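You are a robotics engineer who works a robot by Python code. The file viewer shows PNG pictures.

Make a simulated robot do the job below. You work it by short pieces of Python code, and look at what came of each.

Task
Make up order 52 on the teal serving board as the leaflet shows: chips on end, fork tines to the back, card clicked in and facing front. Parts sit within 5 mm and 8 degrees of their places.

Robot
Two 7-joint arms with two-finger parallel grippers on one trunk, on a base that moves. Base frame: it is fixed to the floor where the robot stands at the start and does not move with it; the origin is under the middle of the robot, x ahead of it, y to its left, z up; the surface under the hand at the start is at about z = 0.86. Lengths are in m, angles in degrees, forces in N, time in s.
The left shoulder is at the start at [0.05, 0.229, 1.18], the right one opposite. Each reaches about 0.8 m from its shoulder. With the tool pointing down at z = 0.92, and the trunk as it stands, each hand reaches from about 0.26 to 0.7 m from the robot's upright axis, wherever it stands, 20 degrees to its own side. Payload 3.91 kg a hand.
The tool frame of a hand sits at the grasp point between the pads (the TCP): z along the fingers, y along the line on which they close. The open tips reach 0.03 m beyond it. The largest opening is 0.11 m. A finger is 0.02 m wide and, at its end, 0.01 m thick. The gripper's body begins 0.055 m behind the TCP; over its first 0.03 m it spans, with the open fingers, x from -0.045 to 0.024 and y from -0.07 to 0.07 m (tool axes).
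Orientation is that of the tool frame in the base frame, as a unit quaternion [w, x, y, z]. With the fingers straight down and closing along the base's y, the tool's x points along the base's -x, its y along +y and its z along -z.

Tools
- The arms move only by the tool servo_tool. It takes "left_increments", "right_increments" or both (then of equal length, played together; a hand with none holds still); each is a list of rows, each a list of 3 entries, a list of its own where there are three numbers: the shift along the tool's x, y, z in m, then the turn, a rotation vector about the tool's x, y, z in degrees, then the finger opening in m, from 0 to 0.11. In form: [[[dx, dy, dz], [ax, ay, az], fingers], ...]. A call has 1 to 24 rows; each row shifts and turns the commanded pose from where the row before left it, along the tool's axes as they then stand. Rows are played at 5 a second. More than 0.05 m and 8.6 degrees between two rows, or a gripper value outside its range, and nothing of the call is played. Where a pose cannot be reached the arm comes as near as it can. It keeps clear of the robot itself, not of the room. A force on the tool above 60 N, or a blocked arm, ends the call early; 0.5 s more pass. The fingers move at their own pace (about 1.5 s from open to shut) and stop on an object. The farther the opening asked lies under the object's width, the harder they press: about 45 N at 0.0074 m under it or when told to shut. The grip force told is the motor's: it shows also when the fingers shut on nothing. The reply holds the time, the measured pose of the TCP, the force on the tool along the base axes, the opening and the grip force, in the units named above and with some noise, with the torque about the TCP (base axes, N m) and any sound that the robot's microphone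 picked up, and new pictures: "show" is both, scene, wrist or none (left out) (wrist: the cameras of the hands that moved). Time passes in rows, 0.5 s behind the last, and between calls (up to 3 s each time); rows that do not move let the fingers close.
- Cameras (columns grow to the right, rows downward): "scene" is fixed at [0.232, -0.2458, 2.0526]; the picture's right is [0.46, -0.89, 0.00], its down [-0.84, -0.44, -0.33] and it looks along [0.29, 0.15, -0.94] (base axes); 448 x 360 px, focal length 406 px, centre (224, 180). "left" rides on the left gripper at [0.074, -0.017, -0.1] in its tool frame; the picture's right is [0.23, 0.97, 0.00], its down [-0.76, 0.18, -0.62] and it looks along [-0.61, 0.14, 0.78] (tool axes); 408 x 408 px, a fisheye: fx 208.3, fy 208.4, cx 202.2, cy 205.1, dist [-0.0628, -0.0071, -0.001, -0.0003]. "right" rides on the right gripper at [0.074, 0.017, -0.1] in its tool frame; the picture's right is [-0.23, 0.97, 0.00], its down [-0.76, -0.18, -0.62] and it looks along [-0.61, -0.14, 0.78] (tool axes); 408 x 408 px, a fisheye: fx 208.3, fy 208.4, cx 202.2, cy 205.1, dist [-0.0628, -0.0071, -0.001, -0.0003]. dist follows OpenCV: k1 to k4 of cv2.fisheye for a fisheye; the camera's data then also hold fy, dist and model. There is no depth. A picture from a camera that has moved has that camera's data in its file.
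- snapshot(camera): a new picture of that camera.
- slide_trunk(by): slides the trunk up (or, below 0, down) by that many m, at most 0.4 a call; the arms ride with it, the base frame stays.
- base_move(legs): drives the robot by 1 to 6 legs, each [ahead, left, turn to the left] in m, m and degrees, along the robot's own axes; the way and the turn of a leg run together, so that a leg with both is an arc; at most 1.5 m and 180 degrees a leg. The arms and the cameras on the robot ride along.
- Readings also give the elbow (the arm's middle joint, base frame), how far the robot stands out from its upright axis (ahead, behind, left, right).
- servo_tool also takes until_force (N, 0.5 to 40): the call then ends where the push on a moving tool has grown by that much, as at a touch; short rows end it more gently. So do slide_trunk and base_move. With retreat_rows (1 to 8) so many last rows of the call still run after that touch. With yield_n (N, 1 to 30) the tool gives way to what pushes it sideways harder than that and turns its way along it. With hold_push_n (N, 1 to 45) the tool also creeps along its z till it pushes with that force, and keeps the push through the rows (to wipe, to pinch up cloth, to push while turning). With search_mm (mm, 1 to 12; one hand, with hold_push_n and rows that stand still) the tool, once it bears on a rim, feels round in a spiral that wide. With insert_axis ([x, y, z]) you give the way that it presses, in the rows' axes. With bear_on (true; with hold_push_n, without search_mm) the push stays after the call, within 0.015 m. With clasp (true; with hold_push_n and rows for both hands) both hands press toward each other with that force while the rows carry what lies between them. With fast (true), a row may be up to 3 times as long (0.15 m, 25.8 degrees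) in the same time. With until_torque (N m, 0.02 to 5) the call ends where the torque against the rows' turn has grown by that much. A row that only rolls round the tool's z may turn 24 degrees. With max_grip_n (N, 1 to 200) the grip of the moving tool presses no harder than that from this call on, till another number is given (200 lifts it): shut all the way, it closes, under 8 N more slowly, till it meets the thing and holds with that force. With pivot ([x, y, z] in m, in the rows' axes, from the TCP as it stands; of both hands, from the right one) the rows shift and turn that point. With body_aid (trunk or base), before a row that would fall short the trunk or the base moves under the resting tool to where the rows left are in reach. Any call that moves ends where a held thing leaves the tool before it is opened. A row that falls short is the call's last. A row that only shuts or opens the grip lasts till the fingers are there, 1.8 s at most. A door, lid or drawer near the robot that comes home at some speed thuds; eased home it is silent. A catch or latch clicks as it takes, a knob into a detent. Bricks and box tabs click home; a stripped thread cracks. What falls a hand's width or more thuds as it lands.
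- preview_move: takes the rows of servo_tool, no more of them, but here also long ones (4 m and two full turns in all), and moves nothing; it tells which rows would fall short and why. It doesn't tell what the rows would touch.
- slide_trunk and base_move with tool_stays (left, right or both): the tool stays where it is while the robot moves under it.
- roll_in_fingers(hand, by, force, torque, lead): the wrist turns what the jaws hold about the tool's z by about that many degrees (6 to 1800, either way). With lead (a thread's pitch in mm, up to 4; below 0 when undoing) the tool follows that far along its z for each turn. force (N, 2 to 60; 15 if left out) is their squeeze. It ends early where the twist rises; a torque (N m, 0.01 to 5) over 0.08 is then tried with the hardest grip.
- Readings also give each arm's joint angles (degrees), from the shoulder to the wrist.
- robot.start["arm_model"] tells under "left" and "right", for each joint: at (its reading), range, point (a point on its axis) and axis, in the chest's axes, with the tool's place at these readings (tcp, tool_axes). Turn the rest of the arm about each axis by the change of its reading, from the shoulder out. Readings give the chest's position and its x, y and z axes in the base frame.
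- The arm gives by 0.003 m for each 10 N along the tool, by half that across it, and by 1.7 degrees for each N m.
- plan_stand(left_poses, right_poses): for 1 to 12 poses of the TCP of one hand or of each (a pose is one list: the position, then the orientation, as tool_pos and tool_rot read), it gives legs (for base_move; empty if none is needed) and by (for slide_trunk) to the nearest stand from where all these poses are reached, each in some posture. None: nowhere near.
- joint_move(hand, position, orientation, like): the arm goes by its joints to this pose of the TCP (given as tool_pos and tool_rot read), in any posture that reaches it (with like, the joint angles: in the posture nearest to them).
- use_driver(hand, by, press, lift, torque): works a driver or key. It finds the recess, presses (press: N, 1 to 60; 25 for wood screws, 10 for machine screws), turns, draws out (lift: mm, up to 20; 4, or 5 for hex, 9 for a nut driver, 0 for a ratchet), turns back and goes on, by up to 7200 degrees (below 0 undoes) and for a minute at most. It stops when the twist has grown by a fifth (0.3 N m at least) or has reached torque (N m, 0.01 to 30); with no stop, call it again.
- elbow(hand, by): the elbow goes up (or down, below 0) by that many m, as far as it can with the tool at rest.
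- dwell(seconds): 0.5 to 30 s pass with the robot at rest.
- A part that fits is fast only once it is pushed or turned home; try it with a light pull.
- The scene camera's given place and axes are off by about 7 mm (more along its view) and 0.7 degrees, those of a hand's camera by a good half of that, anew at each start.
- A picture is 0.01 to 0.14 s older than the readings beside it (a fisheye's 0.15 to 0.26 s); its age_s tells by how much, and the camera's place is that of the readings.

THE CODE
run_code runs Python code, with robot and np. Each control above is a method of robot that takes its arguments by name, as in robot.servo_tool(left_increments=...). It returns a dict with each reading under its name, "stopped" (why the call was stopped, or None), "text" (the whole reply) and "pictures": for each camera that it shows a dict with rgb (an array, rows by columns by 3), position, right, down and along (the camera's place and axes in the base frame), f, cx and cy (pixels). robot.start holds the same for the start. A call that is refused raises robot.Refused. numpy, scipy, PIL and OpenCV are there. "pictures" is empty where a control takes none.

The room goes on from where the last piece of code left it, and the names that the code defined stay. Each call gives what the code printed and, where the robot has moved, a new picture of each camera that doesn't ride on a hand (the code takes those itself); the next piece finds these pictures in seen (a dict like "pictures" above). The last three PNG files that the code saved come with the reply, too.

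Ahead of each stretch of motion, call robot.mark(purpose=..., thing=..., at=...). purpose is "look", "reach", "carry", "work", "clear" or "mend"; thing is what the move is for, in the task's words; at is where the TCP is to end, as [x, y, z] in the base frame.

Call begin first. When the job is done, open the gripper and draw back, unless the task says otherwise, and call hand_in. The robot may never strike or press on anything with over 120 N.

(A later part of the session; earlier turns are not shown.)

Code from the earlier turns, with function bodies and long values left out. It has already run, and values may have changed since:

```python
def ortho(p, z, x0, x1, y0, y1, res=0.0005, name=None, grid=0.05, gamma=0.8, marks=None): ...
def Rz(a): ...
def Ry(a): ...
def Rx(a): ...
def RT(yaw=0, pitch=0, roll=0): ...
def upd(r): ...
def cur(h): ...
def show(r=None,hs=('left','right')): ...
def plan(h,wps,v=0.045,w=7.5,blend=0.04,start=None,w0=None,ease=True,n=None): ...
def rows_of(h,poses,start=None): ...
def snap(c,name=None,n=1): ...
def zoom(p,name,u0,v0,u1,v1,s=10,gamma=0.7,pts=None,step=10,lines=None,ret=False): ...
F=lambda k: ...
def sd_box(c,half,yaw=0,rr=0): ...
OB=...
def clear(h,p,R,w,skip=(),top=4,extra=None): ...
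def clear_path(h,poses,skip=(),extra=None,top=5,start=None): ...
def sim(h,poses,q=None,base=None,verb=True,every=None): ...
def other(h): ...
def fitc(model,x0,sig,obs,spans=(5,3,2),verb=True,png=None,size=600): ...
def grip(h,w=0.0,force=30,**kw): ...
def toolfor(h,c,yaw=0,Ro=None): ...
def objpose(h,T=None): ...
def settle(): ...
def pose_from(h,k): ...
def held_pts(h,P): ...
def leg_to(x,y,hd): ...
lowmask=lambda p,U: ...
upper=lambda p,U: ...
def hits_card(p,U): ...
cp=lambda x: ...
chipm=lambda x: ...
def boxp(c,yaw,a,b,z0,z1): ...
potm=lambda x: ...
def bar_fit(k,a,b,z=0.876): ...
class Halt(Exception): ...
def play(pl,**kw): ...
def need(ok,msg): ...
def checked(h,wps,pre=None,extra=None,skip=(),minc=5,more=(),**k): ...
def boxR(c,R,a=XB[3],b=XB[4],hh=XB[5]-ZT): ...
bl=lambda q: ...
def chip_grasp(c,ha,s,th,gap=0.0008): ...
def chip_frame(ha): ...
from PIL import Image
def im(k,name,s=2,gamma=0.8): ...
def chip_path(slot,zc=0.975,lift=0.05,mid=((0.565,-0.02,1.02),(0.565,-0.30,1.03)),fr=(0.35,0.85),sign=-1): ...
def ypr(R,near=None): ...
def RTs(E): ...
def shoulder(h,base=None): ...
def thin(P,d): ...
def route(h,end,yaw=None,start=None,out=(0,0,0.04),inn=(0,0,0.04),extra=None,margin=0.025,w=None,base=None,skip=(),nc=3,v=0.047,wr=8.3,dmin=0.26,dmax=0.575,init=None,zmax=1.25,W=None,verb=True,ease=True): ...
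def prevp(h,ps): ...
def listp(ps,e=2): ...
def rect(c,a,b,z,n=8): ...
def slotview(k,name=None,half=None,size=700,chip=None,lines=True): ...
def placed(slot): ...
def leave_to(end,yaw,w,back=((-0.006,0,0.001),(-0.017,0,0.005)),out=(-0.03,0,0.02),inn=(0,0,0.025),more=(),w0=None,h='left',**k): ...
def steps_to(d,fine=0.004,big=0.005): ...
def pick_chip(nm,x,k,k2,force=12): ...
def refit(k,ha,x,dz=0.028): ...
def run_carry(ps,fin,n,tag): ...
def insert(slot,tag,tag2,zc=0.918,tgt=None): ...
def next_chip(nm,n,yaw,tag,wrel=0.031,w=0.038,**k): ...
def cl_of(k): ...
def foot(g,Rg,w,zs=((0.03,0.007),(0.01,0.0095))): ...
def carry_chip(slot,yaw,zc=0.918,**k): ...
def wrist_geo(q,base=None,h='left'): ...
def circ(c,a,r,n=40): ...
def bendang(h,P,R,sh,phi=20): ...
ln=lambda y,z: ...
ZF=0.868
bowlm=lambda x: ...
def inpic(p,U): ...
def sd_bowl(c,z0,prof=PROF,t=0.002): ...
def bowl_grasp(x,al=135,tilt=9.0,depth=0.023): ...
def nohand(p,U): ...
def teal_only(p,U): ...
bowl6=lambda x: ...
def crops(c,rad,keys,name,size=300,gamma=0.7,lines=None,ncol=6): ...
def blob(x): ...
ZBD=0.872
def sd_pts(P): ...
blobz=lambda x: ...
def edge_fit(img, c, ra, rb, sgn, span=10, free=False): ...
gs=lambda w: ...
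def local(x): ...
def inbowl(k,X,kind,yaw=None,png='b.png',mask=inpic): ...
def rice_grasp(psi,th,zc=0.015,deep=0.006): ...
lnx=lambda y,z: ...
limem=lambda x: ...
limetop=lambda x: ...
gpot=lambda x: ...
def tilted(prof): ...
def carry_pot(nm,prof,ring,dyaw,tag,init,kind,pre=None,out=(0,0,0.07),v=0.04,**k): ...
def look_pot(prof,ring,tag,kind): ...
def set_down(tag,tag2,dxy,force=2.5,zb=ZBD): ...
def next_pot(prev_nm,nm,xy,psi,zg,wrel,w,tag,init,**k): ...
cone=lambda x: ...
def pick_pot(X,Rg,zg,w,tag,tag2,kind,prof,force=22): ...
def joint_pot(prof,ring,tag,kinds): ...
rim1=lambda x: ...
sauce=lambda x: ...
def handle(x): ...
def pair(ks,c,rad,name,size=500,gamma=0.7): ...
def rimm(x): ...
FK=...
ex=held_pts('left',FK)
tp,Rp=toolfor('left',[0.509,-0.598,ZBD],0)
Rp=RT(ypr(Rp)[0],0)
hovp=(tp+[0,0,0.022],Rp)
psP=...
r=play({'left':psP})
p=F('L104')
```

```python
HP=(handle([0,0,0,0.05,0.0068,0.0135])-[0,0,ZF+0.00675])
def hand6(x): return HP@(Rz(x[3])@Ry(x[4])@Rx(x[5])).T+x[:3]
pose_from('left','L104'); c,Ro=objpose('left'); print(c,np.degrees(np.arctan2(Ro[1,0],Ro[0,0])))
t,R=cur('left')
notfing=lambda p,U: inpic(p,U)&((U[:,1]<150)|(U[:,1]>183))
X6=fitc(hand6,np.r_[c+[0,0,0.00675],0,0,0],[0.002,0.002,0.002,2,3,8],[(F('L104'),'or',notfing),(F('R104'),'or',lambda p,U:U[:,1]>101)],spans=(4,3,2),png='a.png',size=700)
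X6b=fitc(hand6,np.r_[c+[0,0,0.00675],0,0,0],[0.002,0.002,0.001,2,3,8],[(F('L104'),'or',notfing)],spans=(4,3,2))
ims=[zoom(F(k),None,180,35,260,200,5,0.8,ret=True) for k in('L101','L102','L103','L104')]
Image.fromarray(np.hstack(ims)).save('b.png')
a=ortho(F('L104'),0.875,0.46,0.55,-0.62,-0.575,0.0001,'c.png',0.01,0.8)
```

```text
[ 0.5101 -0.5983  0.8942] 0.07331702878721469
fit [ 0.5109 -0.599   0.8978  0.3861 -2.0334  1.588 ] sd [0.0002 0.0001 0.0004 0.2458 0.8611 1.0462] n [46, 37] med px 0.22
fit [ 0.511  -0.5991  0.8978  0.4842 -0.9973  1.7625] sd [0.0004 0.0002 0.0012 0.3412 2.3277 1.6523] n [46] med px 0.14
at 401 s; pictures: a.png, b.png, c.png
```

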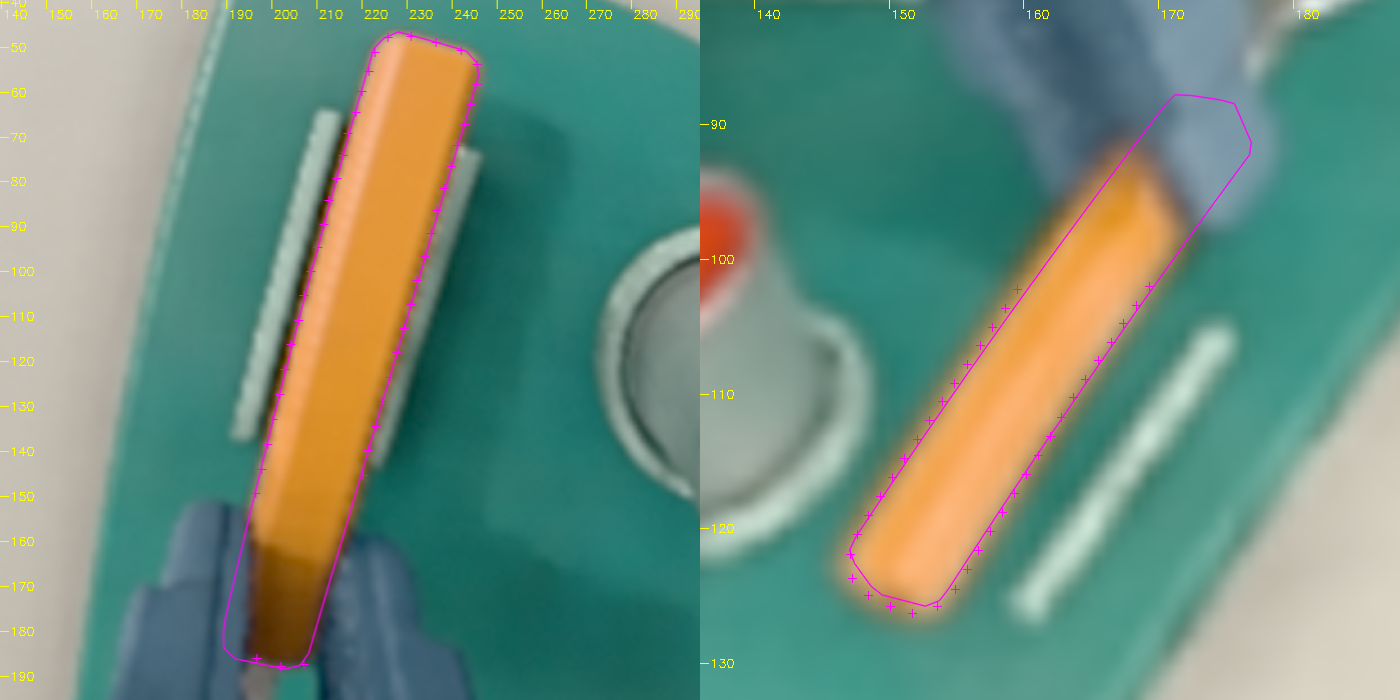

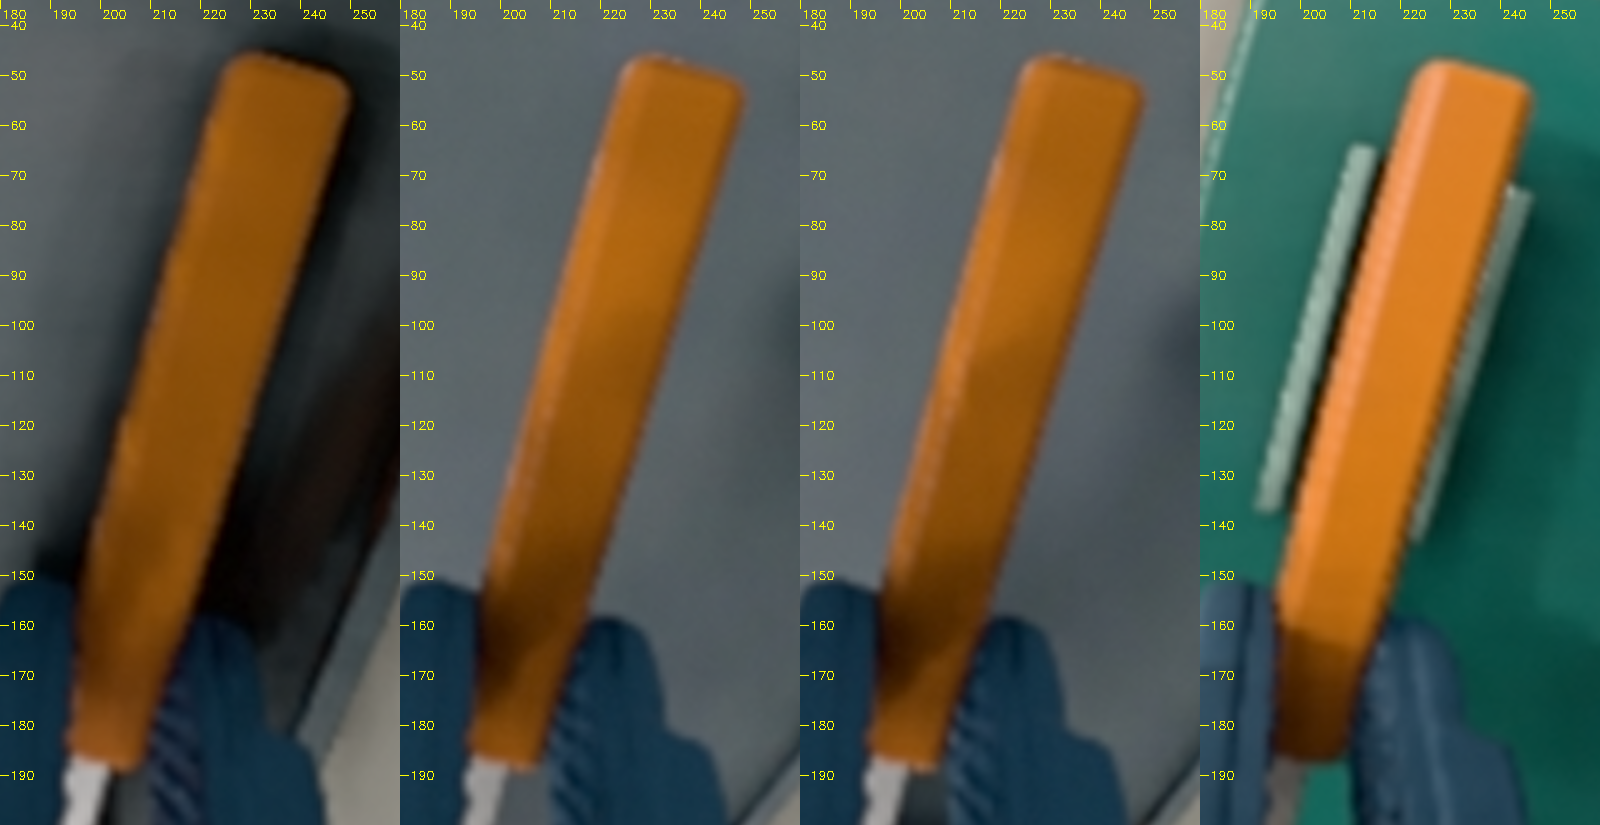

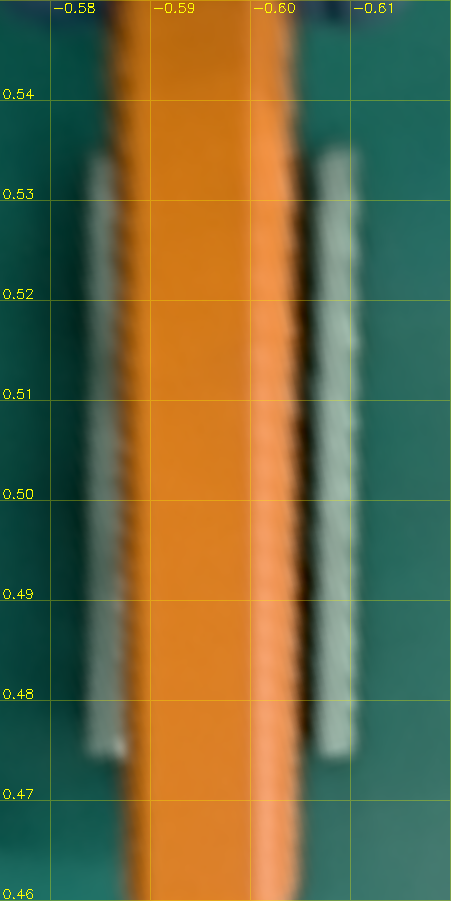

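```python
pose_from('left','L104'); p0,R0=cur('left')
R1=Rz(-0.4)@R0; cen=X6[:3]; cen1=p0+Rz(-0.4)@(cen-p0); d=np.array([0.5097,-0.5971])-cen1[:2]; print(d)
zs=np.cumsum([5,5,4,3,1.5,1.2,1.2,1.2,1.2,1.2])*0.001
ps=[(p0+np.r_[d,-z],R1,0.0) for z in zs]; print(ps[-1][0])
robot.mark(purpose='carry',thing='fork',at=[float(x) for x in p0+np.r_[d,-0.022]])
r=upd(robot.servo_tool(left_increments=rows_of('left',ps),until_force=3.5)); show(r,('left',))
snap('left','L105',4); snap('right','R105',4); im('L105','a.png'); pose_from('left','L105'); print(cur('left')[0])
X7=fitc(hand6,np.r_[X6[:3]+cur('left')[0]-p0,0,0,0],[0.002,0.002,0.002,2,3,8],[(F('L105'),'or',notfing),(F('R105'),'or',lambda p,U:U[:,1]>106)],spans=(4,3,2),png='b.png',size=700)
a=ortho(F('L105'),0.875,0.43,0.57,-0.64,-0.555,0.00015,'c.png',0.01,0.8)
```

```text
[-0.0012  0.0017]
[ 0.5464 -0.5964  0.9021]
t 402.2 stopped stopped in row 6 (left hand): the force on the tool changed by as much as was asked; the commanded pose now lies on the row's line, as far along as the tool got base [0.1353, -0.2719, -30.1] chest [0.1337, -0.2707, 1.1766]
  left [ 0.5459 -0.5959  0.9115] z [-0.004  0.002 -1.   ] y [0.002 1.    0.002] w 0.013 g 26.4 F [-0.2, -0.9, 0.2] T [0.01, 0.13, 0.03] 
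    q [78.2, -7.0, -84.9, 52.4, 77.0, -88.1, 89.0] elb [0.521, -0.2946, 1.1183]
   left joints allow a turn about the tool's z of [260.0, -80.0]
   stopped in row 6 (left hand) the force on the tool changed by as much as was asked; the commanded pose now lies on the row's line, as far along as the tool got
[ 0.546  -0.596   0.9114]
fit [ 0.5093 -0.5966  0.8828 -0.1121 -1.695   1.0016] sd [0.0002 0.0001 0.0004 0.2271 0.8602 0.9739] n [46, 37] med px 0.11
at 402 s; pictures: scene, a.png, b.png, c.png
```

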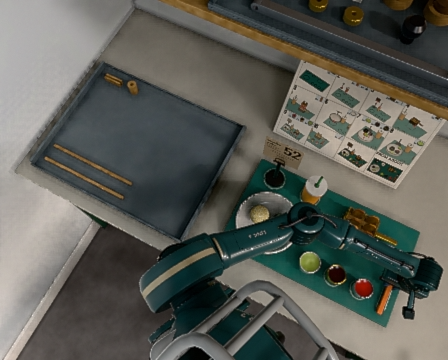

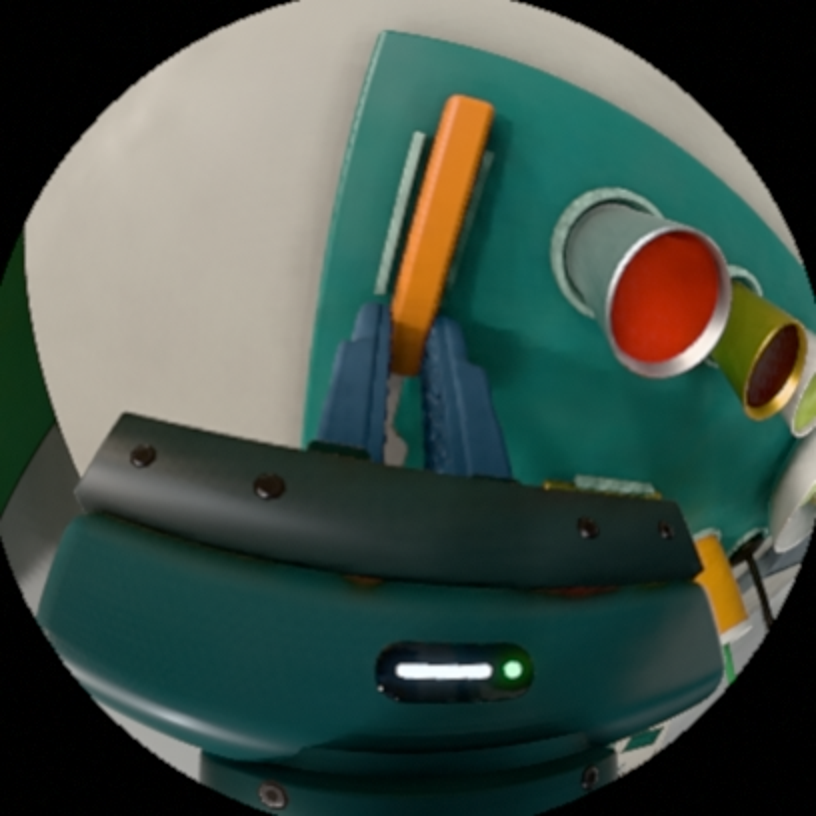

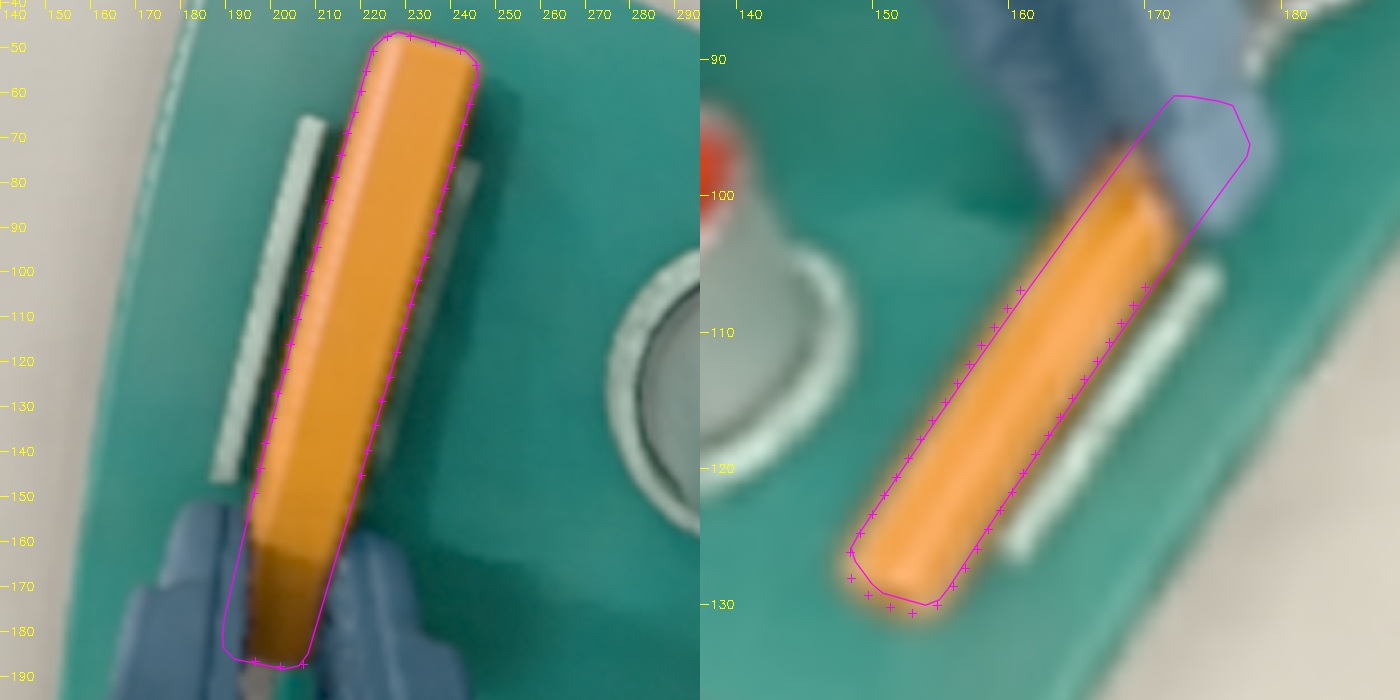

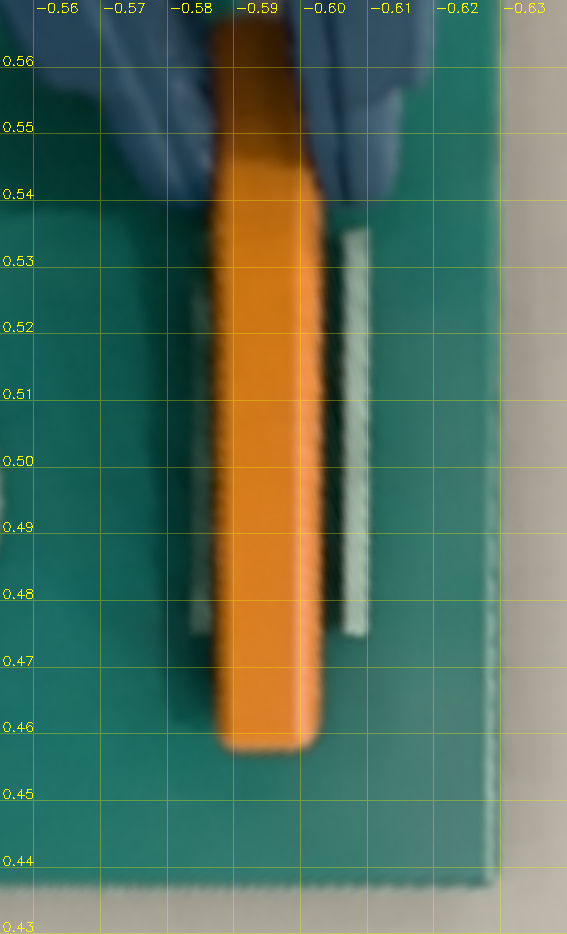

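```python
pose_from('left','L105'); p0,R0=cur('left'); piv=np.array([0.4595,-0.5966,0.874])
ps=[]
for a_,dz in[(0.7,0.3),(1.3,0.6),(1.8,0.9),(2.1,1.4),(2.1,2.1),(2.1,2.8),(2.1,3.5)]:
    ps.append((piv+Ry(a_)@(p0-piv)+[0.0003,-0.0003,-dz*0.001],Ry(a_)@R0,0.0))
print(Ry(2)@[1,0,0],[np.round(p[0],4) for p in ps])
robot.mark(purpose='carry',thing='fork',at=[float(x) for x in ps[3][0]])
r=upd(robot.servo_tool(left_increments=rows_of('left',ps),until_force=4.0)); show(r,('left',))
snap('left','L106',4); snap('right','R106',4); im('L106','a.png'); pose_from('left','L106'); print(cur('left')[0],ypr(cur('left')[1]))
X8=fitc(hand6,np.r_[X7[:3]+[0,0,-0.002],0,0,0],[0.002,0.002,0.002,2,3,8],[(F('L106'),'or',notfing),(F('R106'),'or',lambda p,U:U[:,1]>107)],spans=(4,3,2),png='b.png',size=700)
pair(['R104','R105','R106'],[0.55,-0.597,0.88],0.1,'c.png',560)
```

```text
[ 0.9994  0.     -0.0349] [array([ 0.5468, -0.5963,  0.91  ]), array([ 0.5472, -0.5963,  0.9088]), array([ 0.5475, -0.5963,  0.9077]), array([ 0.5477, -0.5963,  0.9068]), array([ 0.5477, -0.5963,  0.9061]), array([ 0.5477, -0.5963,  0.9054]), array([ 0.5477, -0.5963,  0.9047])]
t 403.9 stopped None base [0.1353, -0.2719, -30.1] chest [0.1337, -0.2706, 1.1767]
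  left [ 0.5475 -0.5954  0.9069] z [-0.048  0.002 -0.999] y [0.002 1.    0.002] w 0.013 g 26.2 F [1.4, -0.6, 4.2] T [0.03, 0.37, 0.01] 
    q [77.4, -7.3, -83.9, 49.9, 78.3, -88.0, 86.7] elb [0.5171, -0.2985, 1.1148]
   left joints allow a turn about the tool's z of [260.0, -90.0]
[ 0.548  -0.5952  0.9064] [-0.1026 -2.768   0.0997]
fit [ 0.5099 -0.5958  0.8795 -0.149   0.112   0.5484] sd [0.0002 0.0001 0.0004 0.2279 0.826  0.9896] n [46, 37] med px 0.13
at 404 s; pictures: scene, a.png, b.png, c.png
```

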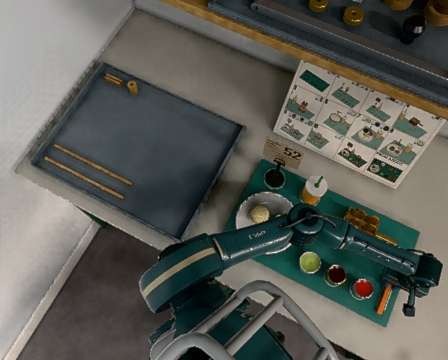

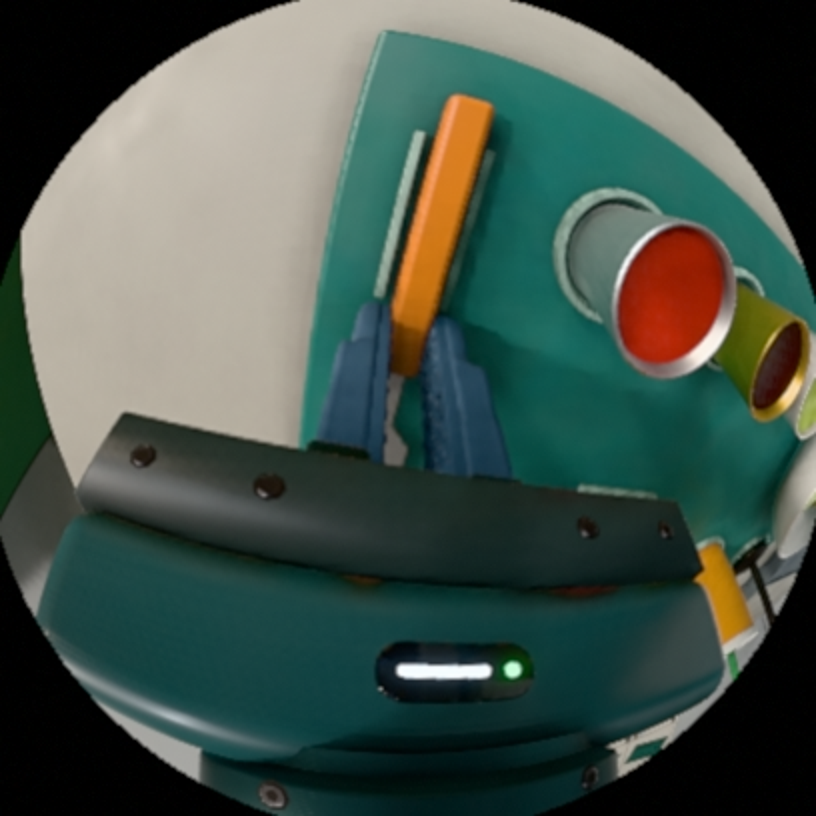

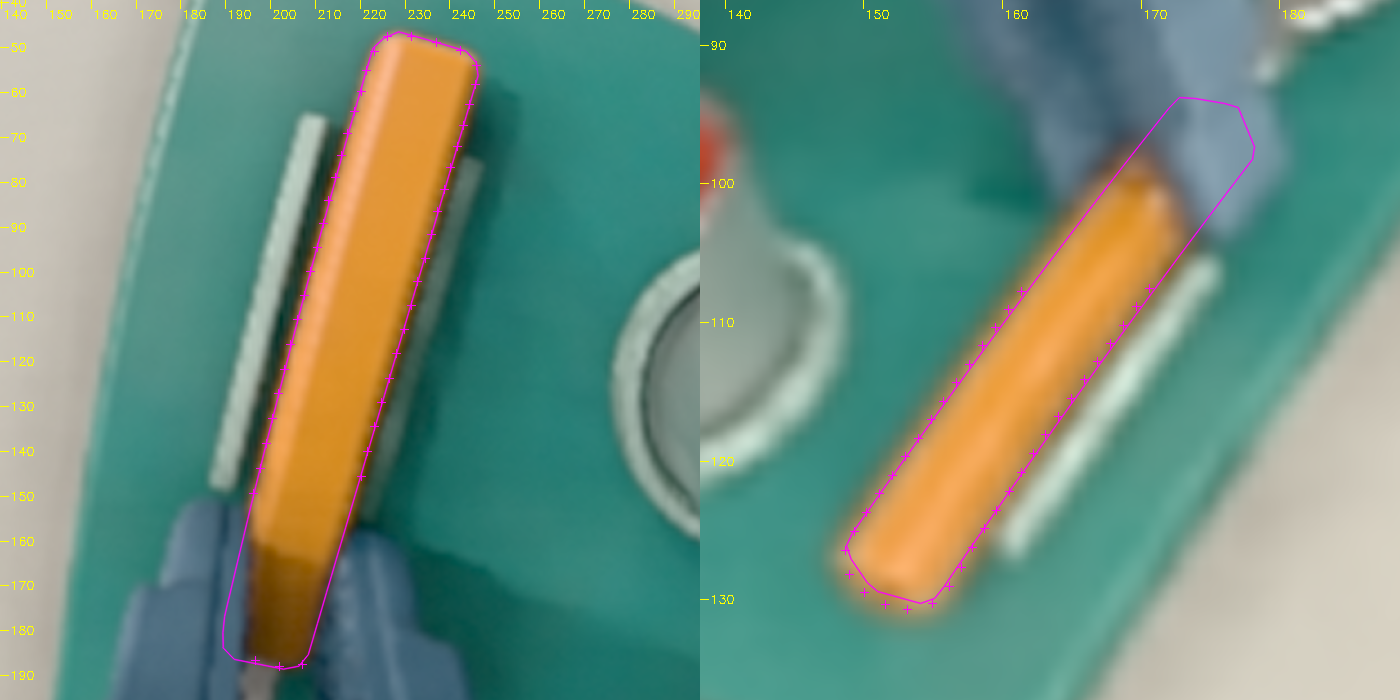

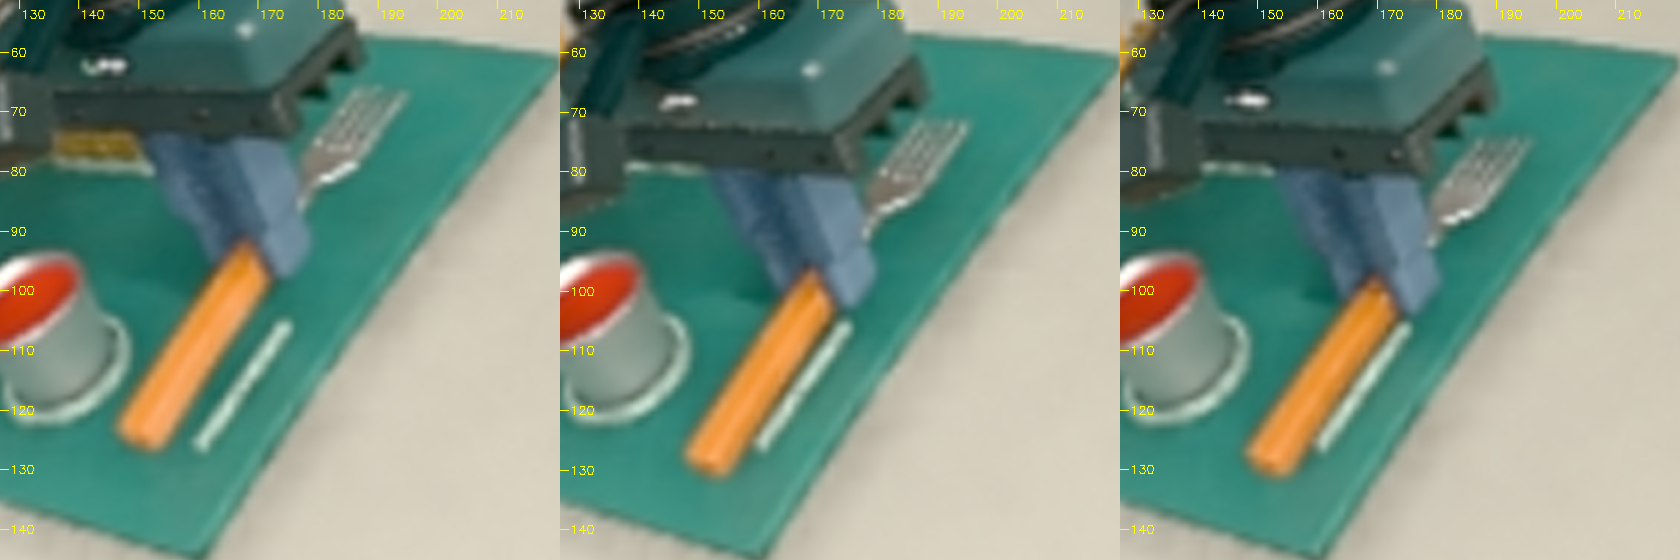

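```python
robot.mark(purpose='clear',thing='fork',at=[0.547,-0.596,0.95])
r=grip('left',0.03,30); print(r.get('heard')); settle(); show(r,('left',))
snap('left','L107',4); snap('right','R107',4); im('L107','a.png'); pose_from('left','L107'); print(cur('left')[0],ypr(cur('left')[1]))
X9=fitc(hand6,np.r_[X8[:2],0.8788,0,0,0],[0.002,0.002,0.002,2,3,8],[(F('L107'),'or',inpic),(F('R107'),'or',lambda p,U:U[:,1]>109)],spans=(4,3,2),png='b.png',size=700)
a=ortho(F('L107'),0.875,0.43,0.60,-0.64,-0.555,0.00015,'c.png',0.01,0.8)
```

```text
None
t 405.3 stopped None base [0.1353, -0.2719, -30.1] chest [0.1337, -0.2708, 1.1766]
  left [ 0.5473 -0.5952  0.9067] z [-0.05   0.    -0.999] y [ 0.002  1.    -0.   ] w 0.0297 g 0.1 F [0.3, 0.2, 0.0] T [0.0, -0.01, 0.03] 
    q [77.4, -7.3, -83.8, 50.0, 78.3, -88.0, 86.7] elb [0.5171, -0.2985, 1.1148]
   left_mean force [0.66, 0.18, 0.3]
   right_mean force [-0.1, -0.06, 0.02]
   left joints allow a turn about the tool's z of [260.0, -80.0]
[ 0.5471 -0.5956  0.9075] [-0.1224 -2.8387  0.0133]
fit [ 0.5089 -0.596   0.8796 -0.0557  0.5513 -0.1809] sd [0.0002 0.0001 0.0003 0.1571 0.6576 0.9137] n [60, 35] med px 0.12
at 405 s; pictures: scene, a.png, b.png, c.png
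```

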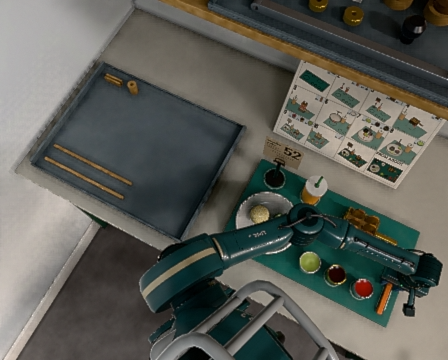

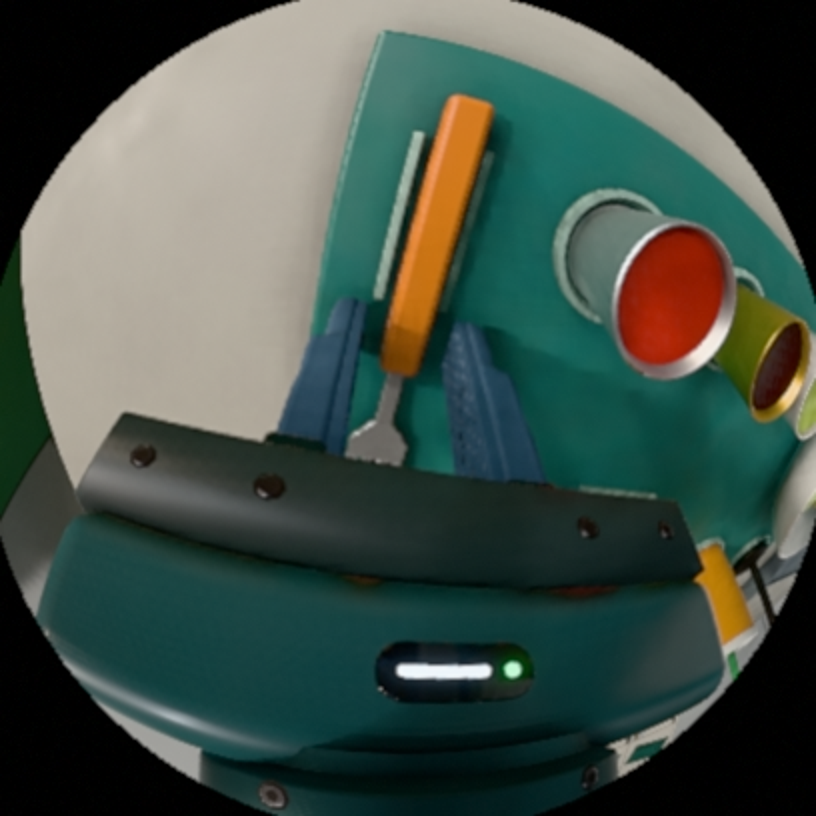

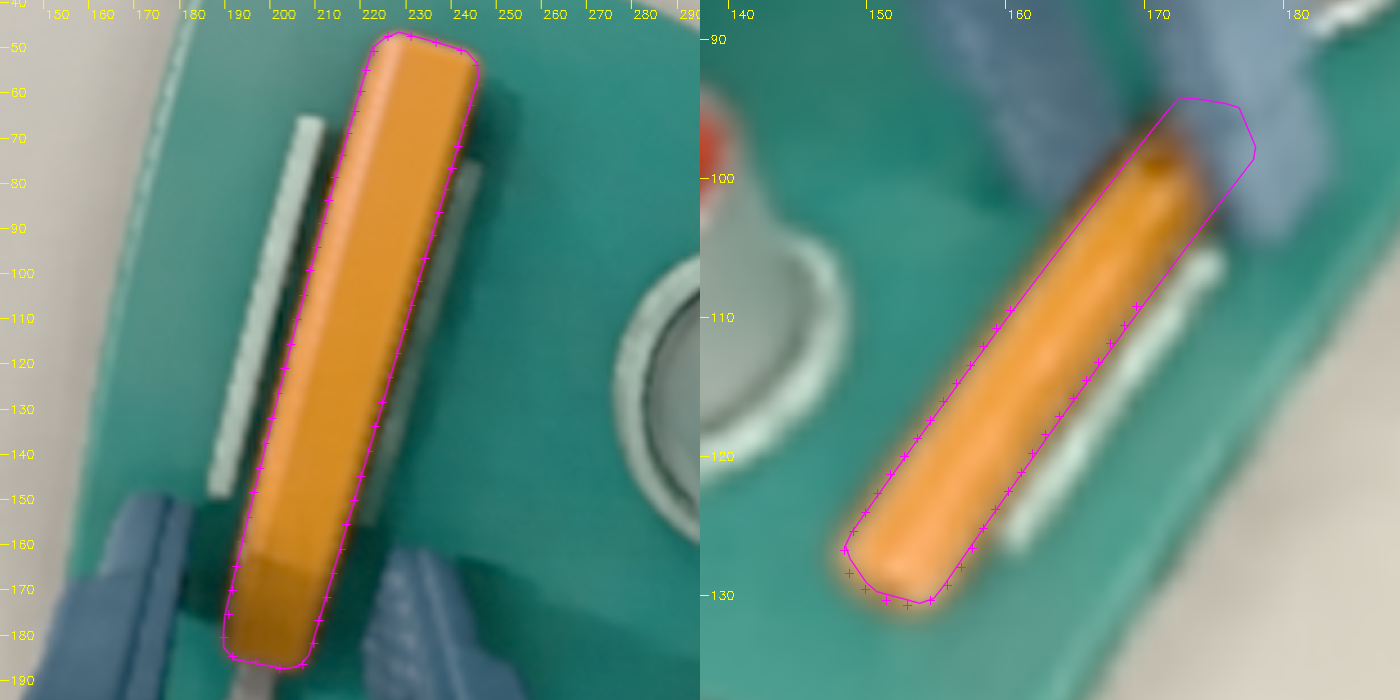

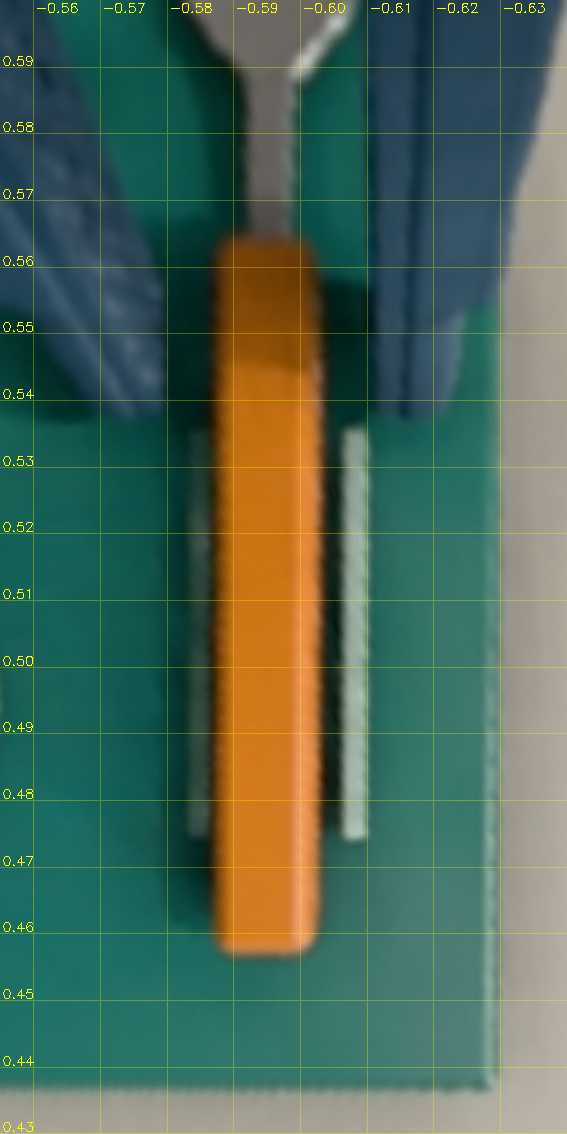

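```python
OB['fork']=sd_box((0.5515,-0.596,0.879),(0.0925,0.0075,0.007))
pose_from('left','L107'); p0,R0=cur('left')
endp=np.array([0.46,-0.50,1.07]); Re=RT(20,25)
psE=plan('left',[(p0+[0,0,0.05],R0,0.03),(endp,Re,0.08)],v=0.04,blend=0.025)
listp(psE,1); print(prevp('left',psE)); sim('left',psE); print(clear_path('left',psE[1:],start=psE[0][:2],top=6))
```

```text
0 [ 0.547 -0.596  0.927] [-0. -3.  0.] 0.03
1 [ 0.543 -0.591  0.958] [ 0. -2.  0.] 0.08
2 [ 0.528 -0.575  0.982] [4. 3. 1.] 0.08
3 [ 0.512 -0.557  1.003] [8. 8. 1.] 0.08
4 [ 0.495 -0.538  1.025] [12. 14.  1.] 0.08
5 [ 0.478 -0.52   1.046] [16. 19.  1.] 0.08
6 [ 0.466 -0.506  1.062] [19. 23.  0.] 0.08
7 [ 0.46 -0.5   1.07] [20. 25.  0.] 0.08
every row is in reach
True
left err 0.0001 margin 12 dmax 0.568 q [ 110.   -1.  -97.   94.   94. -102.  142.] elbow [ 0.53 -0.27  1.28]
[(14.8, 'f:red', 0), (36.7, 'f:board', 0), (36.8, 'f:fork', 0), (48.6, 'f:counter', 0), (62.5, 'f:brass', 2), (70.3, 'f:basket', 0)]
at 405 s; pictures: scene
```

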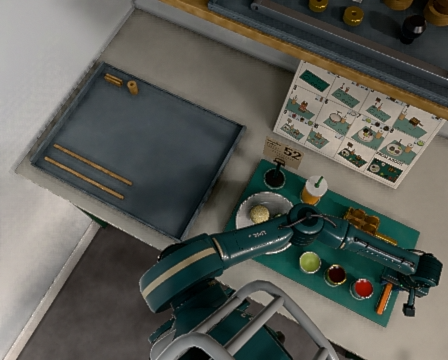

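```python
el=np.array([[0.53,-0.27,1.28],[0.56,-0.27,1.2]]); dd={k:float(f(el).min()) for k,f in OB.items() if k in('shelf','card','straw')}; print(dd); need(min(dd.values())>0.1,'elbow')
psE[1]=(psE[1][0],psE[1][1],0.03); print(clear_path('left',psE[1:],start=psE[0][:2],top=3))
robot.mark(purpose='clear',thing='fork',at=[float(x) for x in endp])
r=play({'left':psE}); settle(); show(r)
snap('left','L108',6); snap('right','R108',6); snap('scene','S108',6); im('L108','a.png',3); im('R108','b.png',3); im('S108','c.png',3)
```

```text
{'shelf': 0.21095023109728978, 'straw': 0.1860954714129614, 'card': 0.14116562766824056}
[(18.4, 'f:red', 1), (21.3, 'f:fork', 0), (36.6, 'f:board', 0)]
t 408.0 stopped None base [0.1353, -0.2719, -30.1] chest [0.1343, -0.2722, 1.1784]
  left [ 0.4588 -0.4997  1.0654] z [ 0.405  0.144 -0.903] y [-0.339  0.941 -0.002] w 0.0803 g 0.0 F [-0.7, -0.2, 1.0] T [0.02, -0.02, -0.06] 
    q [106.6, -1.5, -94.9, 94.7, 91.0, -104.2, 143.3] elb [0.5364, -0.2681, 1.266]
  right [ 0.3281 -0.8189  1.0718] z [ 0.669  0.468 -0.577] y [ 0.571 -0.821 -0.003] w 0.1097 g 0.0 F [0.6, -0.5, 0.2] T [-0.02, 0.0, 0.02] 
    q [31.2, 87.3, -28.7, 96.3, -42.9, 65.6, -67.2] elb [-0.068, -0.7759, 1.1679]
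   left joints allow a turn about the tool's z of [310.0, -30.0]
at 408 s; pictures: scene, a.png, b.png, c.png
```

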